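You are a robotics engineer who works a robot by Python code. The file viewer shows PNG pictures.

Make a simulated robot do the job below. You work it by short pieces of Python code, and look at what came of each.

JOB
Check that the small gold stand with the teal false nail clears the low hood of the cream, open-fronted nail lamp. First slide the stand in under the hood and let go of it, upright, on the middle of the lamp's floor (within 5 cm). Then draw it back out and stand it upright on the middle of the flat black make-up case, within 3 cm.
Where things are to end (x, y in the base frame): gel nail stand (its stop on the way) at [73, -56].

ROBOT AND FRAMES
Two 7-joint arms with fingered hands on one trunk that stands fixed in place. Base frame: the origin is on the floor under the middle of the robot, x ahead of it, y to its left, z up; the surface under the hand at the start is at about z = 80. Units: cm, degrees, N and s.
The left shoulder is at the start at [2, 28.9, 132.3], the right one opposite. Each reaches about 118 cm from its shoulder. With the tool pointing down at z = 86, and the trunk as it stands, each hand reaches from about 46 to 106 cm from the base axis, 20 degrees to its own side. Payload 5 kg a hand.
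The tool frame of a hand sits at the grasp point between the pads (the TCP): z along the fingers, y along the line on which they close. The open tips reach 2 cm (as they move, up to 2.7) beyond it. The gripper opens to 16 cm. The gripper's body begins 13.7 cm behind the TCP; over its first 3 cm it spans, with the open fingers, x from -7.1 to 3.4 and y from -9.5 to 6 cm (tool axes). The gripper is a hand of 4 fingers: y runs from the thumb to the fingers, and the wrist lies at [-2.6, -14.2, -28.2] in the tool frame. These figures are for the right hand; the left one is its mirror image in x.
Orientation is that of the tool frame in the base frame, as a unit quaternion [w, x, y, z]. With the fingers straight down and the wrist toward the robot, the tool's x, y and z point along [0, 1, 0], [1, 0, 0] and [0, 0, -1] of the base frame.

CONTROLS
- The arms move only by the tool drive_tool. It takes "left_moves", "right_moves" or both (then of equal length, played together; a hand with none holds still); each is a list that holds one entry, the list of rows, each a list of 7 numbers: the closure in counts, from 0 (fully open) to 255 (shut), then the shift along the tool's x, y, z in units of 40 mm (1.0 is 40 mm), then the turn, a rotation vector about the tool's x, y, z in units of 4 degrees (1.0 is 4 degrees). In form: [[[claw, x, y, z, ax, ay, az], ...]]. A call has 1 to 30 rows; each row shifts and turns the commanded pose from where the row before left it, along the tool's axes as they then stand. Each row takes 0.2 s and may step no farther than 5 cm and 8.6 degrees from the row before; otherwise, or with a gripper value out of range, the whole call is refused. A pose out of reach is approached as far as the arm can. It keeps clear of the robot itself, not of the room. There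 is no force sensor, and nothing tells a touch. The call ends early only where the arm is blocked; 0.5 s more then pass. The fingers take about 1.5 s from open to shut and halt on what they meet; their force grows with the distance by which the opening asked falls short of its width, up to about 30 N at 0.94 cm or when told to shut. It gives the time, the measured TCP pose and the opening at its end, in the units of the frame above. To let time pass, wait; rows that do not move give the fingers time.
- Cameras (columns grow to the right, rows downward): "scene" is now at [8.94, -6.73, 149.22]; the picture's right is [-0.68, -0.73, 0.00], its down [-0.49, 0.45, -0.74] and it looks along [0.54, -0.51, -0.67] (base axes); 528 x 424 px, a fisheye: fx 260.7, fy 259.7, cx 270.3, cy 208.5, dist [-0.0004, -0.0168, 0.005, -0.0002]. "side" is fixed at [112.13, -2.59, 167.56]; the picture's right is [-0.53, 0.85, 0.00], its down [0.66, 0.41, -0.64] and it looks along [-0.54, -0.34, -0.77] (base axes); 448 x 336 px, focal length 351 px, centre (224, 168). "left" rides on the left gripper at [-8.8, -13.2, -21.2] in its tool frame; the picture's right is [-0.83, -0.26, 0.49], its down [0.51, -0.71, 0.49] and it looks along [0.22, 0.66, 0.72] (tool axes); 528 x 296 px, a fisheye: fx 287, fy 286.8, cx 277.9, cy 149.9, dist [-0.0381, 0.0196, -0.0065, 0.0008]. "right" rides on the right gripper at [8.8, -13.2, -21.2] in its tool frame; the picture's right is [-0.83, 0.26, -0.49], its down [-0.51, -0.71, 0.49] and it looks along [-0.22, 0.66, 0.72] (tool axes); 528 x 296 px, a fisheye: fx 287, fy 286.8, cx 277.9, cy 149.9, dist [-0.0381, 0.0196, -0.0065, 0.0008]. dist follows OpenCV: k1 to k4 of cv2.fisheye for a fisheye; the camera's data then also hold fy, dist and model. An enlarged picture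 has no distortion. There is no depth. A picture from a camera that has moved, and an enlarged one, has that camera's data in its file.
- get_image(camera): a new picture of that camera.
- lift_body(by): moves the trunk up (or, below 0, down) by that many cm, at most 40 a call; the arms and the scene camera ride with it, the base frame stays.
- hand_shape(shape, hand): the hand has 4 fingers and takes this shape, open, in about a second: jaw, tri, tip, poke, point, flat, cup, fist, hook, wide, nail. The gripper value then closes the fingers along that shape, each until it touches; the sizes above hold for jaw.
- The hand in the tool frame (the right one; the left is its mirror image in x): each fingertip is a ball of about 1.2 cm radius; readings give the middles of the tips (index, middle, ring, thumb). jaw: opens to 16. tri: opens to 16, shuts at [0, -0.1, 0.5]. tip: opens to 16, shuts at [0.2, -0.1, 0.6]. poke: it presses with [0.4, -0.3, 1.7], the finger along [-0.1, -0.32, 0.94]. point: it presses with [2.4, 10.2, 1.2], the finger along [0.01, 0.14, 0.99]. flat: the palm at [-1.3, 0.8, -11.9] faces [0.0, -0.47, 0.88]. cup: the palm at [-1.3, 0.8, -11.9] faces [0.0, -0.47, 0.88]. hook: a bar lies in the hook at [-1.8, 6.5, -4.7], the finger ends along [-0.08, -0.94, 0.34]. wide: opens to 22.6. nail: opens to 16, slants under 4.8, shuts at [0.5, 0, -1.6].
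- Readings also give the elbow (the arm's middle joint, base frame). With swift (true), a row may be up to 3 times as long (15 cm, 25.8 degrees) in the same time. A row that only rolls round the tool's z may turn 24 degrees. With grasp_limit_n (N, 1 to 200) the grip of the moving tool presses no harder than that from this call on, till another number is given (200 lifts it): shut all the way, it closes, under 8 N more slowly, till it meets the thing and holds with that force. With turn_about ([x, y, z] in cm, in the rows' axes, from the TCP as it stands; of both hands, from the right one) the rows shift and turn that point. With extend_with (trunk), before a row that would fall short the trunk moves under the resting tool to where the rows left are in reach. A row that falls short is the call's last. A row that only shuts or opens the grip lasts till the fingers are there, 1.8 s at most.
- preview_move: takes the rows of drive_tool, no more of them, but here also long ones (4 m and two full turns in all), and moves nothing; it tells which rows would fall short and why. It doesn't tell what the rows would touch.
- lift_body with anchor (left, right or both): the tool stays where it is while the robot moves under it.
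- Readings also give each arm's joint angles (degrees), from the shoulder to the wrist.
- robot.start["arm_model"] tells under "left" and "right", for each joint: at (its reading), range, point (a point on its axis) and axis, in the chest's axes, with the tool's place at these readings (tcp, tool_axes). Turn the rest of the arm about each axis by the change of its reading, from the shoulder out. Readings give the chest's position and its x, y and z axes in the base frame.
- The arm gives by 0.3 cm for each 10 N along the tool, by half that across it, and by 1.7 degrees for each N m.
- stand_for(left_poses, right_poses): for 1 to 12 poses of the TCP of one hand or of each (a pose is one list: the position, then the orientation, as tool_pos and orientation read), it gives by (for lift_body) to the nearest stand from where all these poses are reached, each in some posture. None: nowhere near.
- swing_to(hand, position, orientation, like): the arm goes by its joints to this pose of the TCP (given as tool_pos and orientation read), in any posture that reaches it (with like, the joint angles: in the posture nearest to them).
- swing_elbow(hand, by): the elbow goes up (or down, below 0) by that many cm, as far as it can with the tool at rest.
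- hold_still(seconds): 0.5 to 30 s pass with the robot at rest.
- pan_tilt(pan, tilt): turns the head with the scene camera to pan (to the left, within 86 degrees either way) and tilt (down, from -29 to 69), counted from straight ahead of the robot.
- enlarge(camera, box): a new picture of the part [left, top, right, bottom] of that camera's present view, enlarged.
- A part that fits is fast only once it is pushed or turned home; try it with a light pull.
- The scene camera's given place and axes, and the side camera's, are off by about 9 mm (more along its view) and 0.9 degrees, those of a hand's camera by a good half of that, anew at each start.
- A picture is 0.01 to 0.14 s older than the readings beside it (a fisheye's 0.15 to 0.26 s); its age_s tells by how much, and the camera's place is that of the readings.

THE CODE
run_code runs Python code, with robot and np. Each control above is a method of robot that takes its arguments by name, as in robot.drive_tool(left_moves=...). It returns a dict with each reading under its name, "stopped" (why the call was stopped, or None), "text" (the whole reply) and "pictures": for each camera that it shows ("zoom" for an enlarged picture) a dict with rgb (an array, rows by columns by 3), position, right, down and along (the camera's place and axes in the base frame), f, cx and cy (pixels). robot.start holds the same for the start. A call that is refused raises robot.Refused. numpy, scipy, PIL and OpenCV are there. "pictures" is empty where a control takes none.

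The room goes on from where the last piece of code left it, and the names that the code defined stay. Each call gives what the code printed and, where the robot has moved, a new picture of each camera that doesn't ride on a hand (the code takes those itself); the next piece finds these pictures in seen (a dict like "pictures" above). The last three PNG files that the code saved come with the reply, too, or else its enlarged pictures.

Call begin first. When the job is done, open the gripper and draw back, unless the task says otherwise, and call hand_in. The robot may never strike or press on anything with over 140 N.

Request:
begin()

```text
The code runs in /workdir/runs/start0.
time_s: 0.0
left_tool_pos: [79.87, -1.12, 113.61]
left_orientation: [0.0, 0.707, 0.707, 0.0]
left_width: 15.92
left_shape: jaw
left_fingertips: [[-1.08, 9.11, 0.45], [1.85, 9.17, 0.56], [4.79, 9.24, -0.01], [-0.01, -9.29, 0.3]]
left_joint angles: [126.5, 6.2, 48.6, 83.1, 94.9, 48.7, -104.6]
left_elbow: [39.33, 31.09, 157.22]
right_tool_pos: [49.26, -56.78, 110.81]
right_orientation: [-0.001, 0.707, 0.708, 0.0]
right_width: 15.96
right_shape: jaw
right_fingertips: [[1.15, 9.01, 0.51], [-1.9, 9.19, 0.67], [-4.79, 9.29, -0.01], [0.01, -9.45, 0.33]]
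right_joint angles: [157.3, 7.1, -45.9, 127.1, -90.4, 35.4, 58.4]
right_elbow: [21.16, -36.78, 171.92]
trunk travel left (down, up): [-32.5, 36.5]
chest position: [1.02, -0.34, 132.14]
chest axes: [[1.0, 0.0, -0.0072], [0.0, 1.0, 0.0026], [0.0072, -0.0026, 1.0]]
head pan, tilt: [-42.7, 41.6]
at 0 s; pictures: scene, side
```

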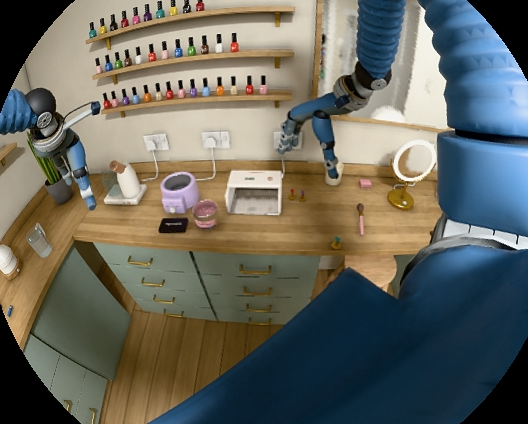

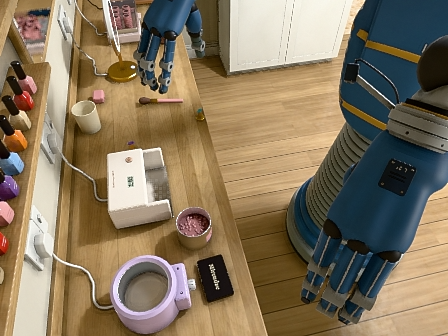

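```python
import json
print(robot.start.keys())
for k,v in robot.start.items():
    if k not in('pictures',): print(k, v)
for c,p in robot.start['pictures'].items():
    print(c,{k:v for k,v in p.items() if k!='rgb'})
from PIL import Image
def sv(p,name,s=1):
    im=Image.fromarray(p['rgb'])
    if s!=1: im=im.resize((int(im.width*s),int(im.height*s)),Image.LANCZOS)
    im.save(name)
z1=robot.enlarge(camera='scene',box=[205,150,375,270])['pictures']['zoom']
print({k:v for k,v in z1.items() if k!='rgb'}, z1['rgb'].shape)
z2=robot.enlarge(camera='side',box=[90,90,230,240])['pictures']['zoom']
z3=robot.enlarge(camera='scene',box=[310,225,360,265])['pictures']['zoom']
```

```text
dict_keys(['stopped', 'text', 'time_s', 'left_tool_pos', 'left_orientation', 'left_width', 'left_shape', 'left_fingertips', 'left_joint angles', 'left_elbow', 'right_tool_pos', 'right_orientation', 'right_width', 'right_shape', 'right_fingertips', 'right_joint angles', 'right_elbow', 'trunk travel left (down, up)', 'chest position', 'chest axes', 'head pan, tilt', 'pictures', 'arm_model'])
stopped None
text time_s: 0.0
left_tool_pos: [79.87, -1.12, 113.61]
left_orientation: [0.0, 0.707, 0.707, 0.0]
left_width: 15.92
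left_shape: jaw
left_fingertips: [[-1.08, 9.11, 0.45], [1.85, 9.17, 0.56], [4.79, 9.24, -0.01], [-0.01, -9.29, 0.3]]
left_joint angles: [126.5, 6.2, 48.6, 83.1, 94.9, 48.7, -104.6]
left_elbow: [39.33, 31.09, 157.22]
right_tool_pos: [49.26, -56.78, 110.81]
right_orientation: [-0.001, 0.707, 0.708, 0.0]
right_width: 15.96
right_shape: jaw
right_fingertips: [[1.15, 9.01, 0.51], [-1.9, 9.19, 0.67], [-4.79, 9.29, -0.01], [0.01, -9.45, 0.33]]
right_joint angles: [157.3, 7.1, -45.9, 127.1, -90.4, 35.4, 58.4]
right_elbow: [21.16, -36.78, 171.92]
trunk travel left (down, up): [-32.5, 36.5]
chest position: [1.02, -0.34, 132.14]
chest axes: [[1.0, 0.0, -0.0072], [0.0, 1.0, 0.0026], [0.0072, -0.0026, 1.0]]
head pan, tilt: [-42.7, 41.6]
time_s 0.0
left_tool_pos [79.87, -1.12, 113.61]
left_orientation [0.0, 0.707, 0.707, 0.0]
left_width 15.92
left_shape jaw
left_fingertips [[-1.08, 9.11, 0.45], [1.85, 9.17, 0.56], [4.79, 9.24, -0.01], [-0.01, -9.29, 0.3]]
left_joint angles [126.5, 6.2, 48.6, 83.1, 94.9, 48.7, -104.6]
left_elbow [39.33, 31.09, 157.22]
right_tool_pos [49.26, -56.78, 110.81]
right_orientation [-0.001, 0.707, 0.708, 0.0]
right_width 15.96
right_shape jaw
right_fingertips [[1.15, 9.01, 0.51], [-1.9, 9.19, 0.67], [-4.79, 9.29, -0.01], [0.01, -9.45, 0.33]]
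right_joint angles [157.3, 7.1, -45.9, 127.1, -90.4, 35.4, 58.4]
right_elbow [21.16, -36.78, 171.92]
trunk travel left (down, up) [-32.5, 36.5]
chest position [1.02, -0.34, 132.14]
chest axes [[1.0, 0.0, -0.0072], [0.0, 1.0, 0.0026], [0.0072, -0.0026, 1.0]]
head pan, tilt [-42.7, 41.6]
arm_model {'left': {'at': [126.47, 6.2, 48.65, 83.07, 94.93, 48.7, -104.58], 'range': [[-66.0, 170.0], [-23.0, 147.0], [-147.0, 147.0], [2.0, 144.0], [-164.0, 164.0], [-115.0, 115.0], [-172.0, 172.0]], 'point': [[1.04, 21.17, 0.05], [1.05, 29.25, 0.03], [11.71, 30.72, 8.03], [38.21, 31.56, 25.04], [48.06, 22.62, 21.97], [63.61, 2.16, 10.68], [66.98, 2.15, 6.33]], 'axis': [[0.0, -1.0, 0.0026], [-0.6001, 0.0021, 0.7999], [-0.7952, -0.1096, -0.5963], [0.3934, 0.6551, -0.645], [-0.5539, 0.7289, 0.4024], [0.7649, 0.2546, 0.5917], [-0.6126, 0.0035, 0.7904]], 'slides': [False, False, False, False, False, False, False], 'tcp': [78.24, -0.6, -17.31], 'tool_axes': [[-0.0002, 1.0, -0.0046], [0.9999, 0.0002, 0.0136], [0.0136, -0.0046, -0.9999]]}, 'right': {'at': [157.27, 7.07, -45.89, 127.1, -90.36, 35.37, 58.38], 'range': [[-66.0, 170.0], [-23.0, 147.0], [-147.0, 147.0], [2.0, 144.0], [-164.0, 164.0], [-115.0, 115.0], [-172.0, 172.0]], 'point': [[1.04, -20.48, 0.15], [1.04, -28.56, 0.18], [6.1, -30.18, 12.5], [20.01, -36.43, 40.05], [25.75, -44.81, 30.93], [33.04, -58.74, 7.67], [36.41, -58.76, 3.33]], 'axis': [[0.0, -1.0, 0.0026], [0.9251, -0.001, -0.3797], [0.3768, -0.1207, 0.9184], [0.6968, 0.6902, -0.1952], [0.2595, -0.4963, -0.8285], [0.673, -0.5223, 0.5237], [0.6126, -0.0033, -0.7904]], 'slides': [False, False, False, False, False, False, False], 'tcp': [47.66, -56.22, -20.34], 'tool_axes': [[0.0002, 1.0, -0.004], [0.9999, -0.0001, 0.0135], [0.0135, -0.004, -0.9999]]}}
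scene {'position': array([  8.94,  -6.73, 149.22]), 'right': array([-0.6784, -0.7347,  0.003 ]), 'down': array([-0.4929,  0.4521, -0.7434]), 'along': array([ 0.5448, -0.5058, -0.6688]), 'f': 260.7, 'cx': 270.3, 'cy': 208.5, 'fy': 259.7, 'dist': array([-0.0004, -0.0168,  0.005 , -0.0002]), 'model': 'fisheye', 'age_s': 0.222}
right {'position': array([ 36.01, -47.88, 132.11]), 'right': array([ 0.2594, -0.8349,  0.4854]), 'down': array([-0.7096, -0.5058, -0.4906]), 'along': array([ 0.6551, -0.2172, -0.7237]), 'f': 287.0, 'cx': 277.9, 'cy': 149.9, 'fy': 286.8, 'dist': array([-0.0381,  0.0196, -0.0065,  0.0008]), 'model': 'fisheye', 'age_s': 0.197}
left {'position': array([ 66.61,  -9.97, 135.13]), 'right': array([-0.2586, -0.8343, -0.4869]), 'down': array([-0.7103,  0.5059, -0.4896]), 'along': array([ 0.6547,  0.2192, -0.7234]), 'f': 287.0, 'cx': 277.9, 'cy': 149.9, 'fy': 286.8, 'dist': array([-0.0381,  0.0196, -0.0065,  0.0008]), 'model': 'fisheye', 'age_s': 0.201}
side {'position': array([112.13,  -2.59, 167.56]), 'right': array([-0.5274,  0.8496,  0.    ]), 'down': array([ 0.655 ,  0.4066, -0.6368]), 'along': array([-0.5411, -0.3359, -0.771 ]), 'f': 351.3, 'cx': 224.0, 'cy': 168.0, 'age_s': 0.031}
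{'position': array([  8.94,  -6.73, 149.22]), 'right': array([-0.6784, -0.7347,  0.003 ]), 'down': array([-0.4929,  0.4521, -0.7434]), 'along': array([ 0.5448, -0.5058, -0.6688]), 'f': 759.7, 'cx': 198.1, 'cy': 258.8, 'age_s': 0.222} (528, 528, 3)
at 0 s; pictures: 002_zoom.png, 003_zoom.png, 004_zoom.png
```

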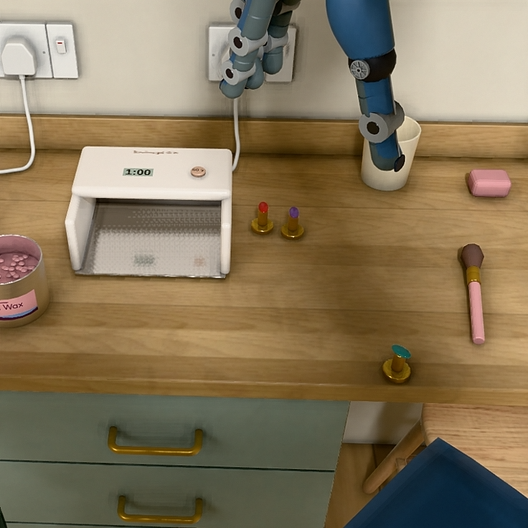

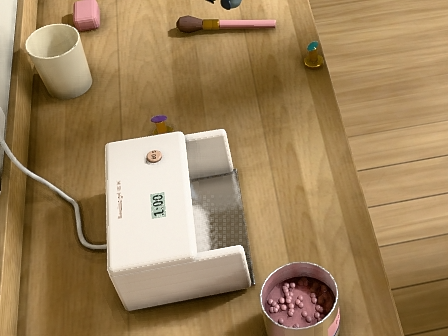

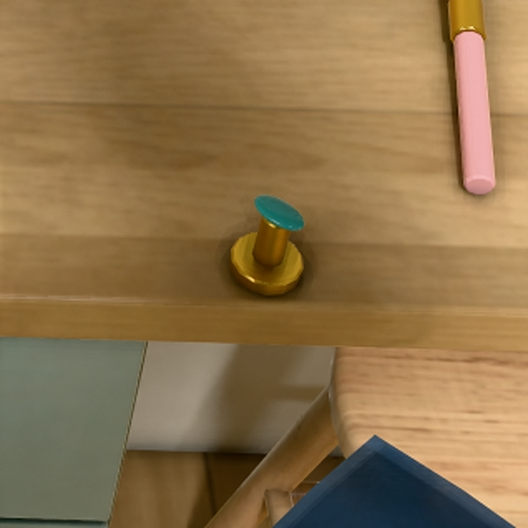

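```python
import cv2
from scipy.spatial.transform import Rotation as Rot
np.set_printoptions(precision=2,suppress=True,linewidth=160)
def ray(p,u,v):
    if p.get('model')=='fisheye':
        K=np.array([[p['f'],0,p['cx']],[0,p['fy'],p['cy']],[0,0,1]])
        x,y=cv2.fisheye.undistortPoints(np.array([[[u,v]]],float),K,np.array(p['dist'],float))[0,0]
    else:
        x=(u-p['cx'])/p['f'];y=(v-p['cy'])/p['f']
    d=x*np.array(p['right'])+y*np.array(p['down'])+np.array(p['along'])
    return np.array(p['position'],float),d/np.linalg.norm(d)
def onz(p,u,v,z):
    o,d=ray(p,u,v);return o+d*(z-o[2])/d[2]
def proj(p,X):
    d=np.array(X,float)-p['position']
    c=np.array([d@p['right'],d@p['down'],d@p['along']])
    if p.get('model')=='fisheye':
        r=np.hypot(c[0],c[1]);th=np.arctan2(r,c[2]);k=p['dist']
        td=th*(1+k[0]*th**2+k[1]*th**4+k[2]*th**6+k[3]*th**8)
        return np.array([p['cx']+p['f']*td*c[0]/r,p['cy']+p['fy']*td*c[1]/r])
    return np.array([p['cx']+p['f']*c[0]/c[2],p['cy']+p['f']*c[1]/c[2]])
def tri(*obs):
    A=np.zeros((3,3));b=np.zeros(3);rs=[]
    for p,u,v in obs:
        o,d=ray(p,u,v);M=np.eye(3)-np.outer(d,d);A+=M;b+=M@o;rs.append((o,M))
    X=np.linalg.solve(A,b)
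    return X,[round(float(np.linalg.norm(M@(X-o))),2) for o,M in rs]
def zoom(cam,box): return robot.enlarge(camera=cam,box=[float(b) for b in box])['pictures']['zoom']
z4=zoom('scene',[218,158,292,222])
z5=zoom('side',[100,140,180,235])
z6=zoom('side',[180,100,220,130])
sv(z4,'a.png',1.7);sv(z5,'b.png',2);sv(z6,'c.png',1.5)
print(tri((z3,280,213),(z2,314,47)))
```

```text
(array([ 34.92, -61.25,  83.94]), [0.92, 0.92])
at 0 s; pictures: a.png, b.png, c.png
```

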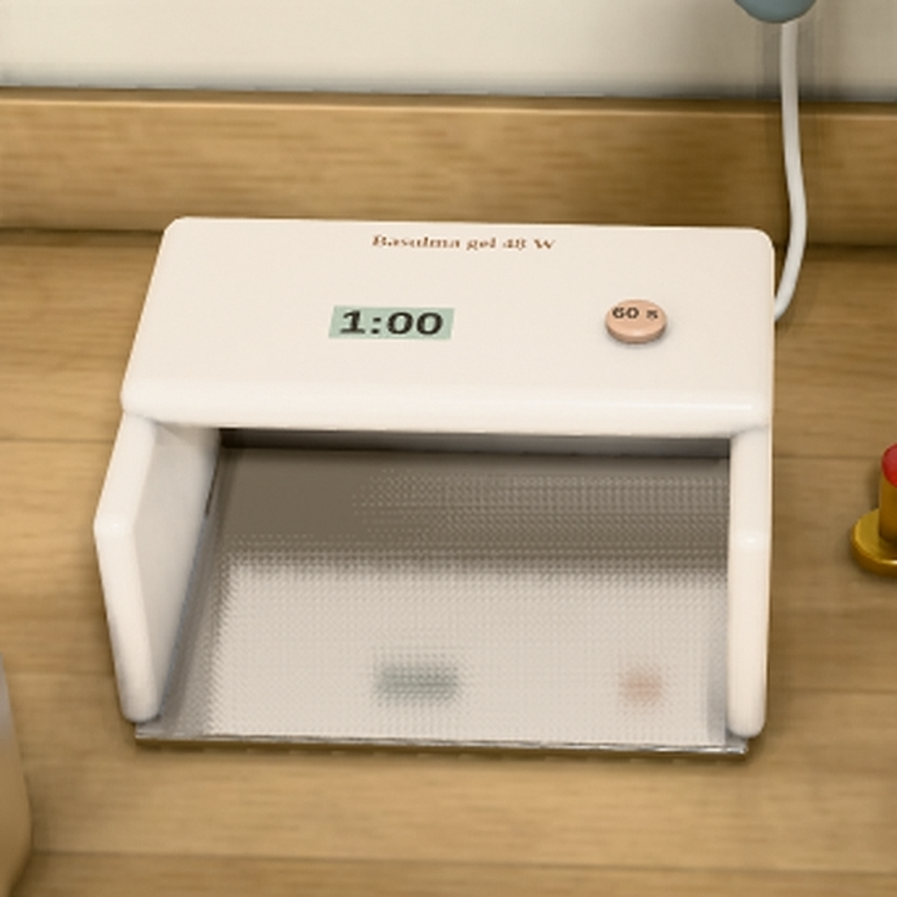

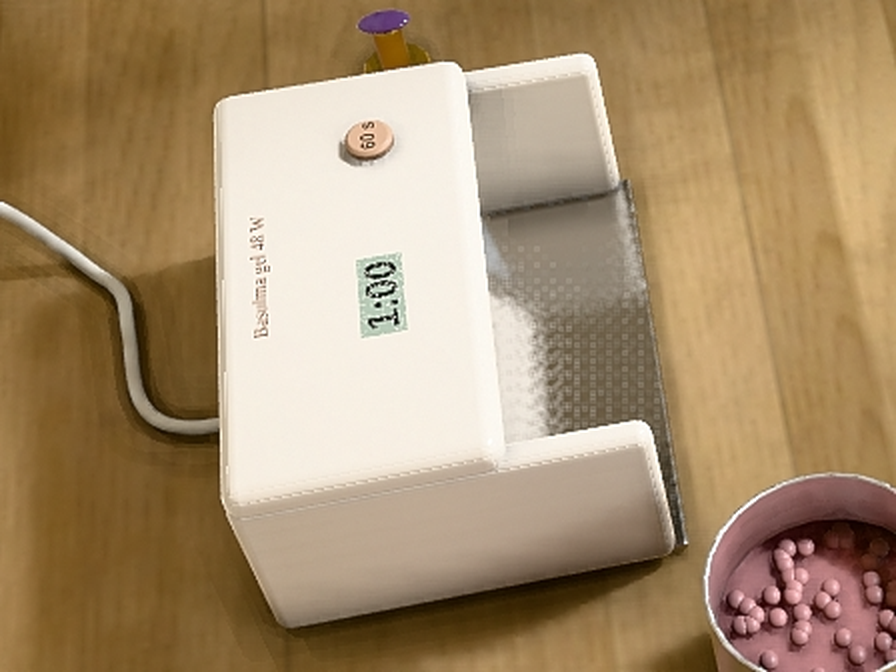

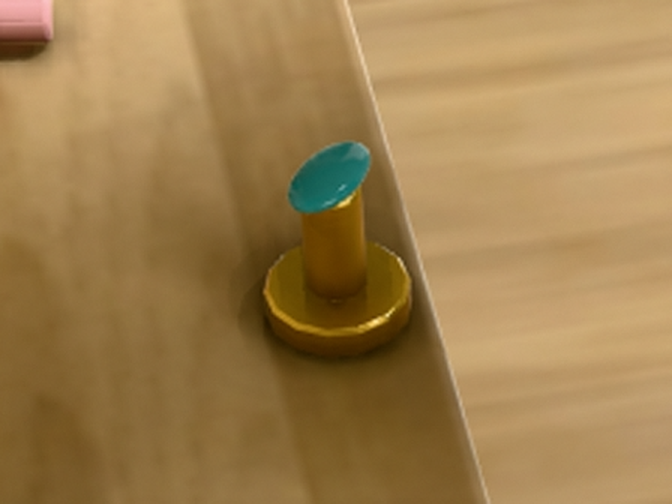

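```python
P={'button':((636,318),(370,138)),'disp':((391,323),(381,295)),'floorFR':((748,748),(627,181)),'floorFL':((136,738),(685,545)),
'wallFL':((112,522),(643,428)),'wallFR':((750,538),(586,60)),'hoodBL':((178,220),(234,500)),'hoodBR':((765,231),(222,103)),'hoodFL':((130,392),(488,455)),'hoodFR':((762,402),(452,66))}
for k,(a,b) in P.items():
    X,e=tri((z4,a[0]/1.7,a[1]/1.7),(z5,b[0]/2,b[1]/2));print(k,X,e)
print('nail',tri((z3,280,213),(z6,330/1.5,177/1.5)))
print('base top',tri((z3,267,259),(z6,337/1.5,288/1.5)))
z7=zoom('scene',[150,190,230,245]);z8=zoom('side',[165,200,255,315])
sv(z7,'a.png',1.7);sv(z8,'b.png',2)
r=robot.get_image(camera='right')['pictures']['right'];sv(r,'c.png',2)
```

```text
button [ 69.47 -62.29  90.27] [0.66, 0.66]
disp [ 75.23 -56.72  89.77] [0.62, 0.62]
floorFR [ 59.77 -58.17  80.34] [0.77, 0.77]
floorFL [ 73.91 -44.18  80.01] [0.68, 0.68]
wallFL [ 74.28 -44.69  88.58] [0.65, 0.65]
wallFR [ 60.27 -58.55  88.68] [0.66, 0.66]
hoodBL [ 85.21 -55.33  89.4 ] [0.74, 0.74]
hoodBR [ 70.86 -69.52  89.6 ] [0.73, 0.73]
hoodFL [ 78.63 -48.6   89.19] [0.65, 0.65]
hoodFR [ 64.09 -62.7   89.56] [0.74, 0.74]
nail (array([ 34.92, -61.38,  83.97]), [0.8, 0.8])
base top (array([ 34.96, -61.4 ,  80.82]), [0.81, 0.81])
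at 0 s; pictures: a.png, b.png, c.png
```

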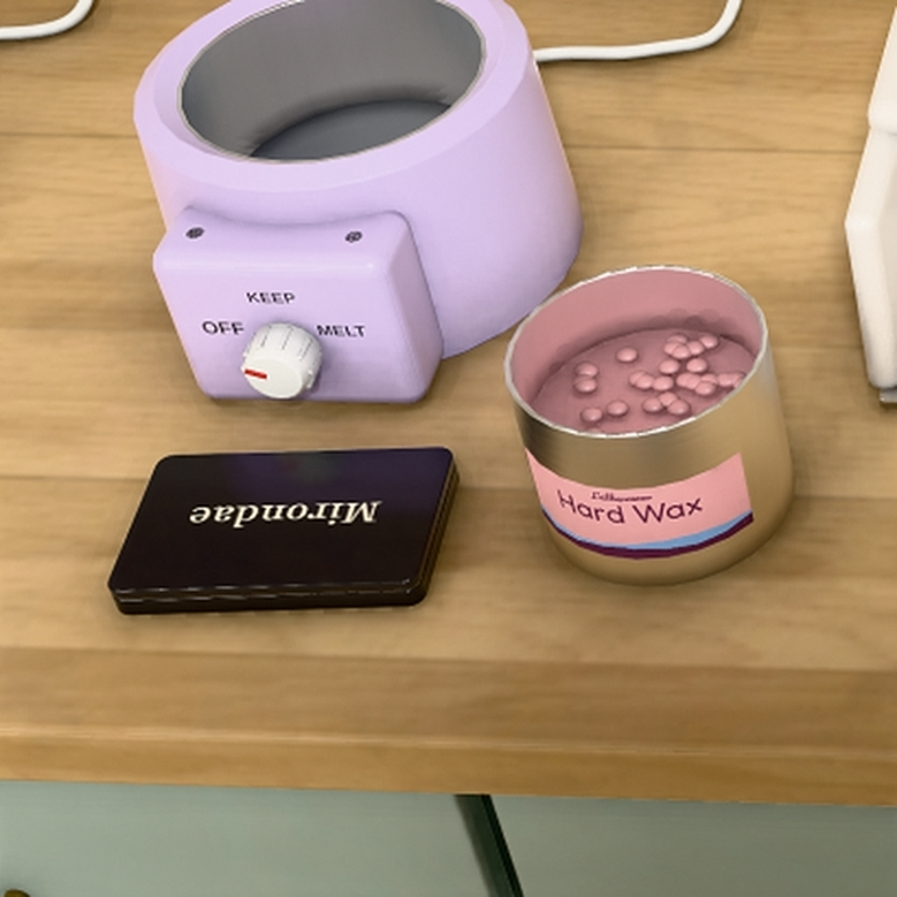

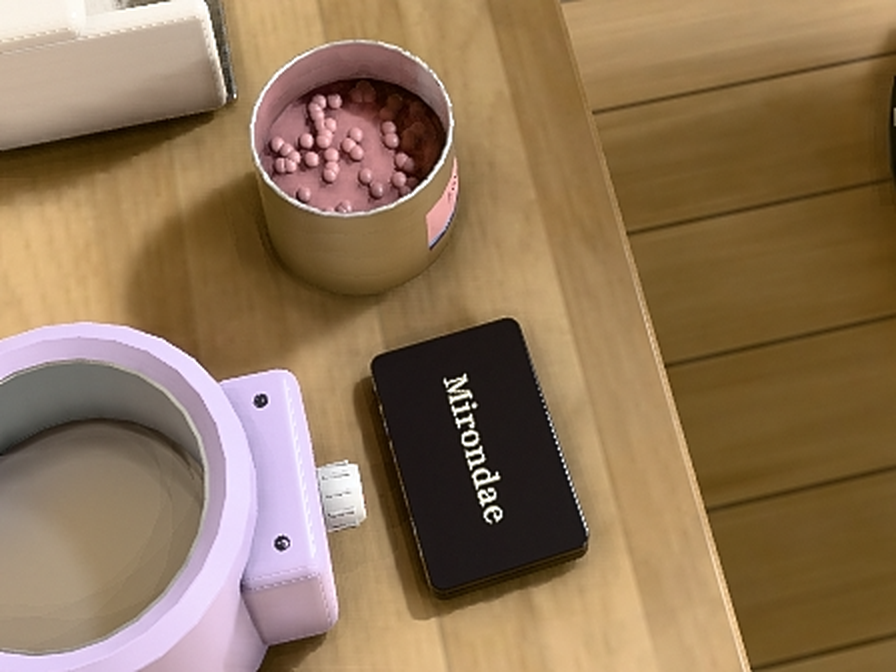

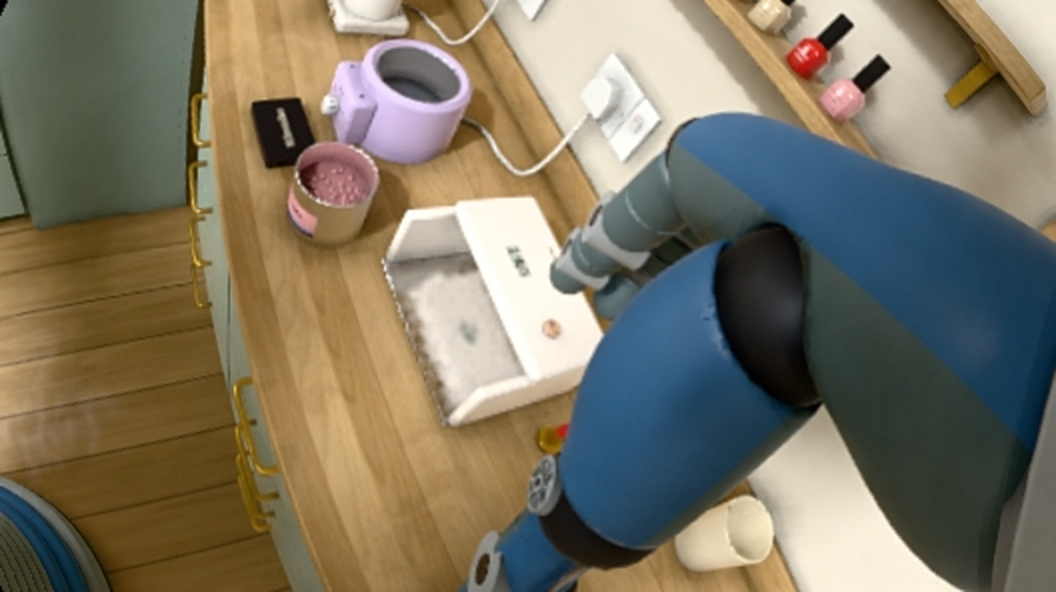

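```python
for k,(a,b) in {'c1':((160,457),(433,590)),'c2':((455,449),(373,356)),'c3':((418,588),(517,319)),'c4':((108,588),(588,548)),'txt':((285,514),(474,450)),'knob':((275,370),(360,495)),'waxtop':((637,350),(352,127))}.items():
    X,e=tri((z7,a[0]/1.7,a[1]/1.7),(z8,b[0]/2,b[1]/2));print(k,X,e)
r=robot.hand_shape(shape='tip',hand='right');print(r['text'])
def row(c,*a): return [c]+list(a)+[0]*(6-len(a))
for c in (128,190,255):
    r=robot.drive_tool(right_moves=[[row(c)]]);print(c,r['right_width'],r['right_fingertips'])
a=zoom('scene',[270,40,400,190]);b=zoom('side',[120,0,230,100]);c=robot.get_image(camera='right')['pictures']['right']
sv(a,'a.png',1.6);sv(b,'b.png',1.8);sv(c,'c.png',1.8)
```

```text
c1 [ 89.1  -22.19  80.82] [0.56, 0.56]
c2 [ 81.83 -30.36  80.92] [0.69, 0.69]
c3 [ 76.75 -25.93  80.54] [0.72, 0.72]
c4 [ 84.13 -17.77  80.68] [0.72, 0.72]
txt [ 83.1  -24.13  80.83] [0.67, 0.67]
knob [ 87.98 -26.7   83.02] [0.76, 0.76]
waxtop [ 75.36 -35.48  87.08] [0.66, 0.66]
time_s: 0.9
left_tool_pos: [79.86, -1.11, 113.62]
left_orientation: [-0.002, 0.707, 0.707, 0.0]
left_width: 15.92
left_shape: jaw
left_fingertips: [[-1.08, 9.11, 0.45], [1.85, 9.17, 0.56], [4.79, 9.24, -0.01], [-0.01, -9.29, 0.3]]
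left_joint angles: [126.4, 6.2, 48.7, 83.0, 95.1, 48.8, -104.8]
left_elbow: [39.45, 30.97, 156.97]
right_tool_pos: [49.22, -56.76, 110.85]
right_orientation: [-0.001, 0.707, 0.707, 0.0]
right_width: 15.97
right_shape: tip
right_fingertips: [[0.04, 9.23, 0.35], [-1.59, -0.45, -6.54], [-4.4, -1.07, -8.34], [0.01, -9.45, 0.33]]
right_joint angles: [157.3, 7.0, -45.9, 127.1, -90.4, 35.3, 58.6]
right_elbow: [21.31, -36.48, 172.15]
trunk travel left (down, up): [-32.5, 36.5]
chest position: [0.99, -0.34, 132.14]
chest axes: [[1.0, 0.0, -0.0071], [0.0, 1.0, 0.0025], [0.0071, -0.0025, 1.0]]
head pan, tilt: [-42.7, 41.6]
128 8.01 [[0.12, 5.16, 0.55], [-1.62, -0.56, -7.34], [-4.49, -1.16, -8.72], [0.04, -5.4, 0.52]]
190 3.99 [[0.11, 3.16, 0.68], [-1.65, -0.61, -7.44], [-4.49, -1.16, -8.72], [-0.02, -3.24, 0.47]]
255 0.04 [[0.38, 0.81, 0.53], [-1.67, -0.64, -7.94], [-4.55, -1.1, -9.3], [0.03, -1.0, 0.4]]
at 7 s; pictures: scene, side, a.png, b.png, c.png
```

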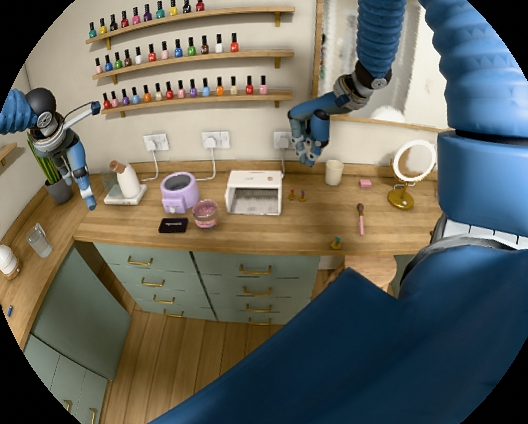

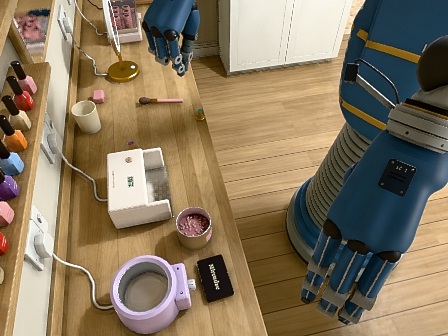

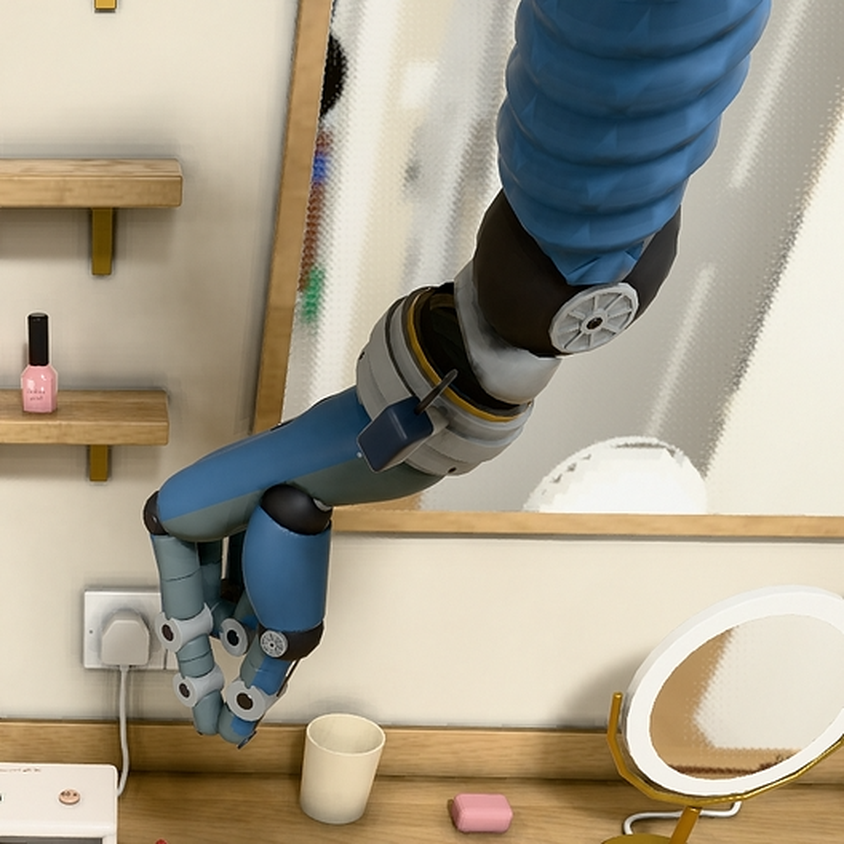

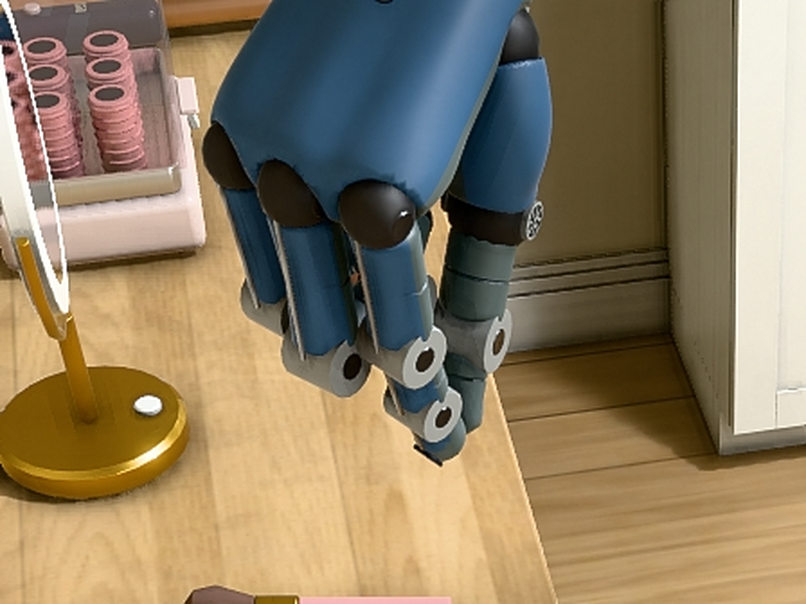

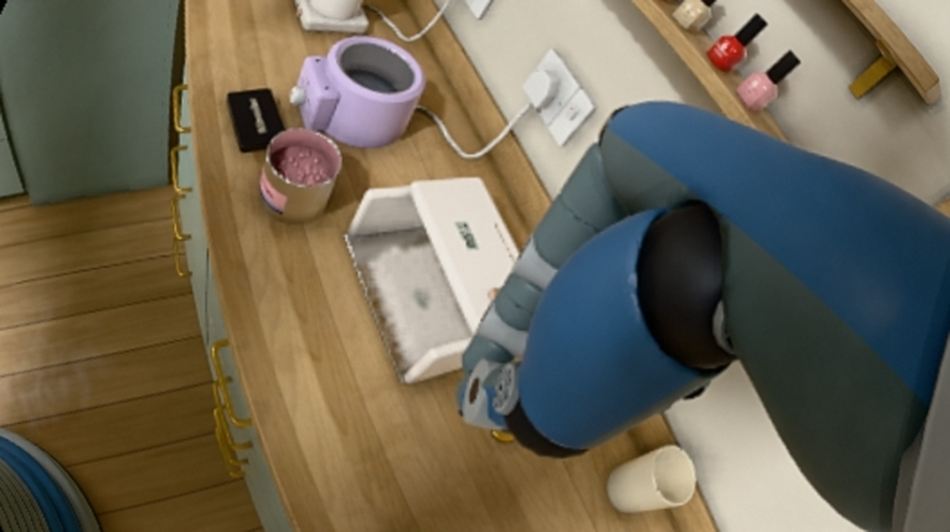

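```python
U=np.array([0.7034,-0.7108,0]);W=np.array([0.7108,0.7034,0]);Z=np.array([0,0,1.])
def B(u,w,z): return u*U+w*W+z*Z
def L(X): X=np.array(X);return np.array([X@U,X@W,X[2]])
def q2R(q): return Rot.from_quat([q[1],q[2],q[3],q[0]]).as_matrix()
def R2q(R): q=Rot.from_matrix(R).as_quat();return [float(q[3]),float(q[0]),float(q[1]),float(q[2])]
def shake(pitch,yaw=0,up=1):
    a=np.cos(np.radians(yaw))*U+np.sin(np.radians(yaw))*W;t=np.radians(pitch)
    z=np.cos(t)*a-np.sin(t)*Z;x=up*(np.sin(t)*a+np.cos(t)*Z)
    return np.column_stack([x,np.cross(z,x),z])
last=r
AM=robot.start['arm_model']
def fk(hand,q,st=None):
    st=st or last;m=AM[hand];R=np.eye(3);t=np.zeros(3);pts=[]
    for i in range(7):
        p=np.array(m['point'][i]);ax=np.array(m['axis'][i]);ax=ax/np.linalg.norm(ax)
        pts.append(R@p+t)
        Ri=Rot.from_rotvec(ax*np.radians(q[i]-m['at'][i])).as_matrix()
        t=t+R@(p-Ri@p);R=R@Ri
    C=np.array(st['chest axes']).T;c=np.array(st['chest position'])
    return C@(R@np.array(m['tcp'])+t)+c, C@R@np.array(m['tool_axes']).T, np.array([C@p+c for p in pts])
print(fk('right',last['right_joint angles']))
from scipy.optimize import least_squares
def iks(hand,P,R,n=40,st=None,seed=0):
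    rg=np.array(AM[hand]['range']);out=[];g=np.random.default_rng(seed)
    def f(q):
        p,Rr,_=fk(hand,q,st);return np.r_[p-P,Rot.from_matrix(Rr@R.T).as_rotvec()*30]
    for i in range(n):
        s=least_squares(f,g.uniform(rg[:,0]+3,rg[:,1]-3),bounds=(rg[:,0]+2,rg[:,1]-2),max_nfev=60)
        if s.cost<0.01: out.append(s.x)
    return out
print('stand',L([34.95,-61.4,80]),'goal',L([73,-56,80]),'case',L([83,-24.1,81]),'wax',L([75.4,-35.5,87]))
for nm,P in (('stand',[34.95,-61.4,82.3]),('lamp',[73,-56,82.5]),('case',[83,-24.1,83.5])):
    for yaw in (0,30):
        R=shake(40,yaw)
        s=robot.stand_for(right_poses=[list(P)+R2q(R)]);print(nm,yaw,s['text'])
        if nm=='lamp' and yaw: continue
        so=iks('right',np.array(P),R,14)
        for q in sorted(so,key=lambda q:q[2])[::2]: print('   ',q.round(0),'elbow',L(fk('right',q)[2][3]).round(0))
```

```text
(array([ 48.44, -56.39, 111.55]), array([[ 0.  ,  1.  ,  0.01],
       [ 1.  , -0.  ,  0.  ],
       [ 0.  ,  0.01, -1.  ]]), array([[  2.04, -20.82, 132.23],
       [  2.04, -28.9 , 132.24],
       [  7.14, -30.49, 144.55],
       [ 21.14, -36.67, 172.07],
       [ 26.84, -45.06, 162.93],
       [ 34.02, -59.03, 139.65],
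       [ 37.36, -59.03, 135.29]]))
stand [ 68.23 -18.35  80.  ] goal [91.15 12.5  80.  ] case [75.51 42.04 81.  ] wax [78.27 28.62 87.  ]
stand 0 by: 0.0
    [  93.  -19.  -21.  129. -114.  -38.  -68.] elbow [ 42.  21. 131.]
    [ 96.  -9. -14. 129.  67.  48. 106.] elbow [ 49.  17. 134.]
    [  99.   24.    5.  129. -120.  -80.  -92.] elbow [ 64.  -2. 135.]
    [ 80.  59.  41. 129.  40. 112.  62.] elbow [ 65. -28. 125.]
    [ 79.  60.  42. 129.  40. 113.  62.] elbow [ 65. -29. 125.]
stand 30 by: 0.0
    [161. 101. -45. 136. -16. 101.  17.] elbow [ 52. -50. 121.]
    [  83.   -3.  -23.  136. -148.  -80.  -59.] elbow [ 52.  13. 124.]
    [  93.   37.   -4.  136. -162.  -99. -100.] elbow [ 66. -13. 131.]
    [ 83.  73.  23. 136.  -3. 105.  41.] elbow [ 62. -39. 127.]
lamp 0 by: -10.0
    [  92.  -20.  -32.   74.  -37.  -42. -160.] elbow [ 42.  21. 131.]
    [ 96. -11. -17.  74. 123.  50.  30.] elbow [ 47.  18. 134.]
    [87. 27. 44. 74. 64. 92. 32.] elbow [ 63.  -2. 128.]
    [ 54.  35. 105.  74.  17. 113.   8.] elbow [ 61. -12. 110.]
lamp 30 by: 0.0
case 0 by: None
case 30 by: -20.0
    [ 98. -20.   5.  70.  96.  61.  31.] elbow [ 40.  22. 135.]
    [90.  0. 38. 70. 65. 84. 27.] elbow [ 52.  14. 129.]
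    [ 67.  14.  82.  70.  23. 104.   6.] elbow [ 56.   5. 114.]
at 7 s; pictures: scene, side
```

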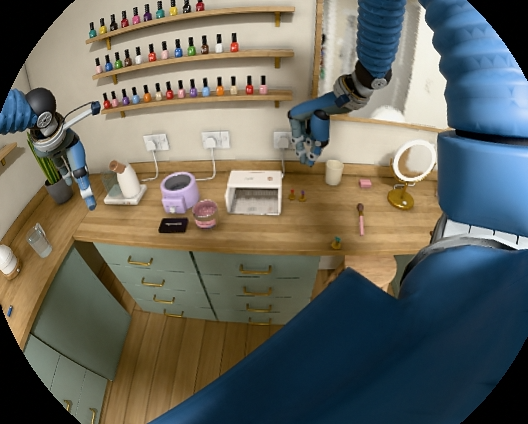

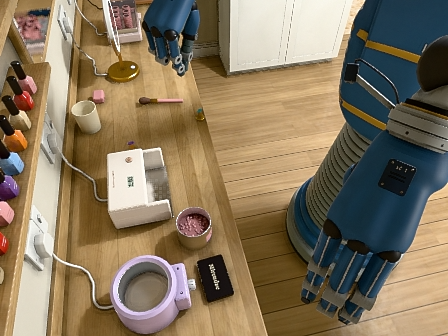

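```python
lp=robot.get_image(camera='left')['pictures']['left'];sv(lp,'a.png',2)
st=dict(last);st['chest position']=list(np.array(last['chest position'])-[0,0,20])
for nm,P,yaw in (('stand',[34.95,-61.4,82.3],10),('lamp',[73,-56,82.5],0),('case',[83,-24.1,83.5],25)):
    R=shake(40,yaw)
    so=[q for q in iks('right',np.array(P),R,30,st) if q[5]>0]
    print(nm)
    for q in sorted(so,key=lambda q:q[2])[::2]: print('   ',q.round(0),'elbow',L(fk('right',q,st)[2][3]).round(0))
for nm,pts in (('counter edge',[(80,241),(200,252),(330,254),(420,255)]),('wall foot',[(150,176),(300,175),(400,177)])):
    print(nm,[L(onz(robot.start['pictures']['scene'],u,v,80)).round(1) for u,v in pts])
```

```text
stand
lamp
    [116. -21. -25.  89. 138.  44.  12.] elbow [ 40.  19. 128.]
    [117.  20.  22.  90.  86.  85.  30.] elbow [ 60.  -1. 129.]
    [102.  37.  54.  89.  63. 107.  24.] elbow [ 66. -10. 118.]
    [101.  37.  55.  89.  62. 108.  23.] elbow [ 66. -10. 117.]
    [ 97.  39.  61.  89.  58. 111.  21.] elbow [ 66. -11. 115.]
    [ 96.  40.  62.  89.  57. 112.  21.] elbow [ 66. -11. 115.]
    [ 95.  40.  64.  89.  55. 113.  20.] elbow [ 66. -12. 114.]
case
    [120. -21.  10.  80. 110.  63.  20.] elbow [ 37.  19. 130.]
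    [111.   0.  38.  80.  81.  88.  22.] elbow [ 51.  13. 125.]
    [104.   8.  51.  80.  68.  98.  19.] elbow [ 55.  10. 121.]
    [ 96.  13.  64.  80.  56. 107.  15.] elbow [ 58.   8. 115.]
    [ 93.  14.  69.  80.  51. 110.  12.] elbow [ 58.   7. 113.]
    [ 92.  14.  71.  80.  50. 111.  12.] elbow [ 59.   7. 112.]
    [ 90.  15.  74.  80.  47. 112.  10.] elbow [ 59.   7. 111.]
counter edge [array([63.7, 83.6, 80. ]), array([64.3, 28. , 80. ]), array([ 65.7, -16.5,  80. ]), array([ 64.8, -51.7,  80. ])]
wall foot [array([109.7,  66.8,  80. ]), array([112.2,  -8. ,  80. ]), array([115.4, -60.6,  80. ])]
at 7 s; pictures: a.png
```

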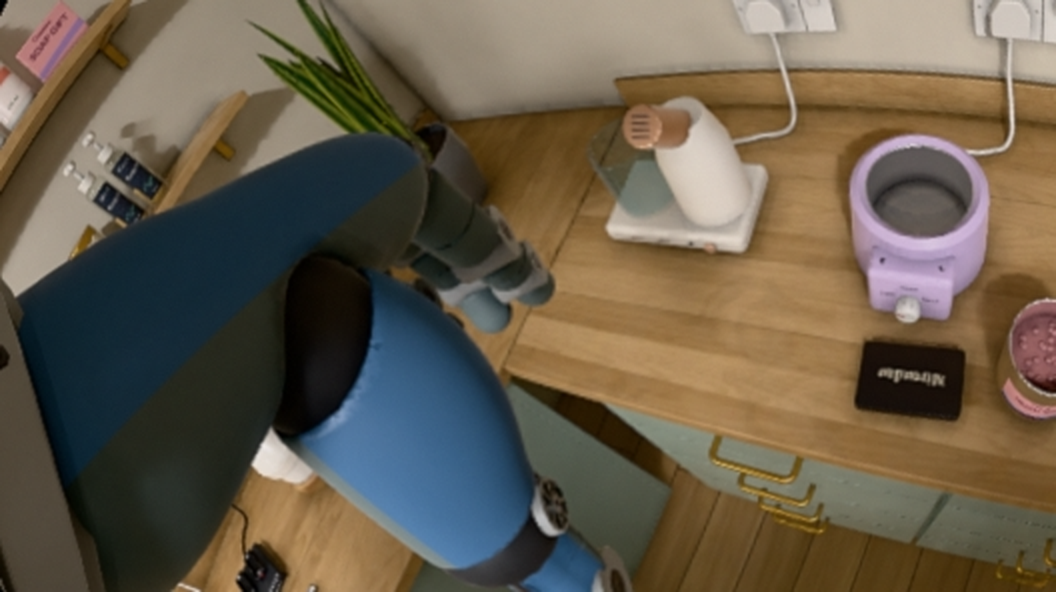

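```python
grip={'right':255,'left':0}
def pose(hand='right'): return np.array(last[hand+'_tool_pos']),q2R(last[hand+'_orientation'])
def rows_to(hand,P,R,step=3.0,ang=6.0,c=None,frm=None,nmin=1):
    P0,R0=frm or pose(hand);P=np.array(P,float)
    rv=Rot.from_matrix(R0.T@R).as_rotvec()
    n=max(nmin,int(np.ceil(max(np.linalg.norm(P-P0)/step,np.degrees(np.linalg.norm(rv))/ang))))
    rows=[];Rc=R0;c=grip[hand] if c is None else c
    for i in range(n):
        rows.append([c]+[float(v) for v in Rc.T@((P-P0)/n)/4]+[float(v) for v in np.degrees(rv)/n/4])
        Rc=Rc@Rot.from_rotvec(rv/n).as_matrix()
    return rows
def rep(hand='right'):
    P,R=pose(hand);print(hand,'L',L(P),'base',P,'z',L(R[:,2]),'y',L(R[:,1]),'w',last[hand+'_width'],'q',last[hand+'_joint angles'],'stop',last['stopped'])
def go(P,R=None,hand='right',step=3.0,ang=6.0,c=None,quiet=False,**kw):
    global last
    if R is None: R=pose(hand)[1]
    if c is not None: grip[hand]=c
    rows=rows_to(hand,P,R,step,ang)
    for i in range(0,len(rows),30):
        last=robot.drive_tool(**{hand+'_moves':[rows[i:i+30]]},**kw)
        if last['stopped']: print(last['text']);break
    if not quiet: rep(hand)
def prev(P,R,hand='right',step=3.0,ang=6.0):
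    rows=rows_to(hand,P,R,step,ang)
    if len(rows)>30: rows=rows_to(hand,P,R,step*3,ang*3)
    print(robot.preview_move(**{hand+'_moves':[rows]})['text'])
def setgrip(c,hand='right',n=1,**kw):
    global last
    grip[hand]=c;last=robot.drive_tool(**{hand+'_moves':[[row(c)]*n]},**kw);print('width',last[hand+'_width'],last[hand+'_fingertips'])
def img(cam): return robot.get_image(camera=cam)['pictures'][cam]
setgrip(225)
P0,R0=pose();sc=robot.start['pictures']['scene']
y=P0+[0,0,5]-sc['position'];y/=np.linalg.norm(y);x=np.cross(Z,y);x/=np.linalg.norm(x);Rs=np.column_stack([x,y,np.cross(x,y)])
print(Rs);prev(P0,Rs)
```

```text
width 1.82 [[0.36, 2.12, 0.66], [-1.6, -0.48, -7.34], [-4.49, -1.08, -8.71], [-0.1, -2.31, 0.41]]
[[ 0.78  0.56 -0.29]
 [ 0.63 -0.69  0.36]
 [-0.   -0.46 -0.89]]
every row is in reach
right fingertips at the last pose, as now bent (base frame): [[50.3, -57.7, 109.4], [49.7, -60.0, 117.8], [47.5, -61.8, 119.2], [47.7, -54.9, 111.7]]
at 8 s; pictures: scene, side
```

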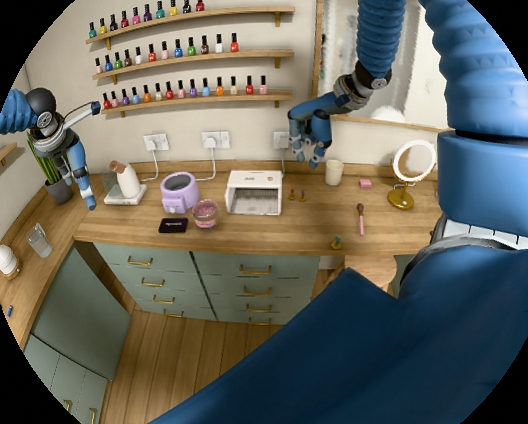

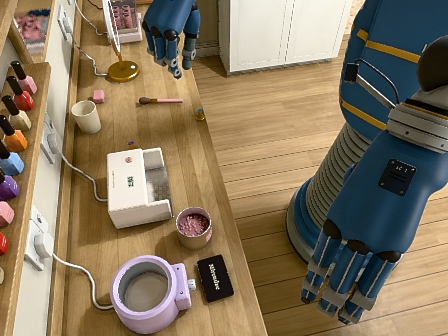

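```python
from PIL import ImageDraw
go(P0,Rs)
def around(cam,X,half,p=None):
    p=p or img(cam);c=proj(p,X);H,Wd=p['rgb'].shape[:2]
    hw=half;hh=half*(1 if cam=='scene' else H/Wd)
    b=[max(0,c[0]-hw),max(0,c[1]-hh),min(Wd,c[0]+hw),min(H,c[1]+hh)]
    return zoom(cam,b)
def draw(p,name,s=2,pts=(),lines=(),col=(255,0,0)):
    im=Image.fromarray(p['rgb']);im=im.resize((int(im.width*s),int(im.height*s)),Image.LANCZOS);d=ImageDraw.Draw(im)
    f=lambda X:tuple((proj(p,X))*s)
    for l in lines: d.line([f(X) for X in l],fill=col,width=1)
    for X in pts:
        u,v=f(X);d.line([u-4,v,u+4,v],fill=(0,255,0));d.line([u,v-4,u,v+4],fill=(0,255,0))
    im.save(name)
def tips(hand='right'):
    P,R=pose(hand);return [P+R@np.array(t) for t in last[hand+'_fingertips']]
P,R=pose();T=lambda x,y,z:P+R@np.array([x,y,z])
h1=around('scene',T(-1,0,-6),40)
g=[[T(x,0,2),T(x,0,-16)] for x in range(-8,5,2)]+[[T(-8,0,z),T(4,0,z)] for z in range(-16,3,2)]
draw(h1,'a.png',1.8,tips(),g)
h2=around('side',T(-1,0,-6),60);draw(h2,'b.png',2,tips());h1pose=(P,R,tips())
rr=img('right');draw(rr,'c.png',2,tips())
```

```text
right L [ 74.97  -4.82 110.93] base [ 49.31 -56.68 110.93] z [-0.46  0.05 -0.89] y [ 0.88 -0.1  -0.46] w 1.87 q [132.0, -12.6, -60.1, 111.6, -120.0, 53.5, 149.6] stop None
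at 11 s; pictures: scene, side, a.png, b.png, c.png
```

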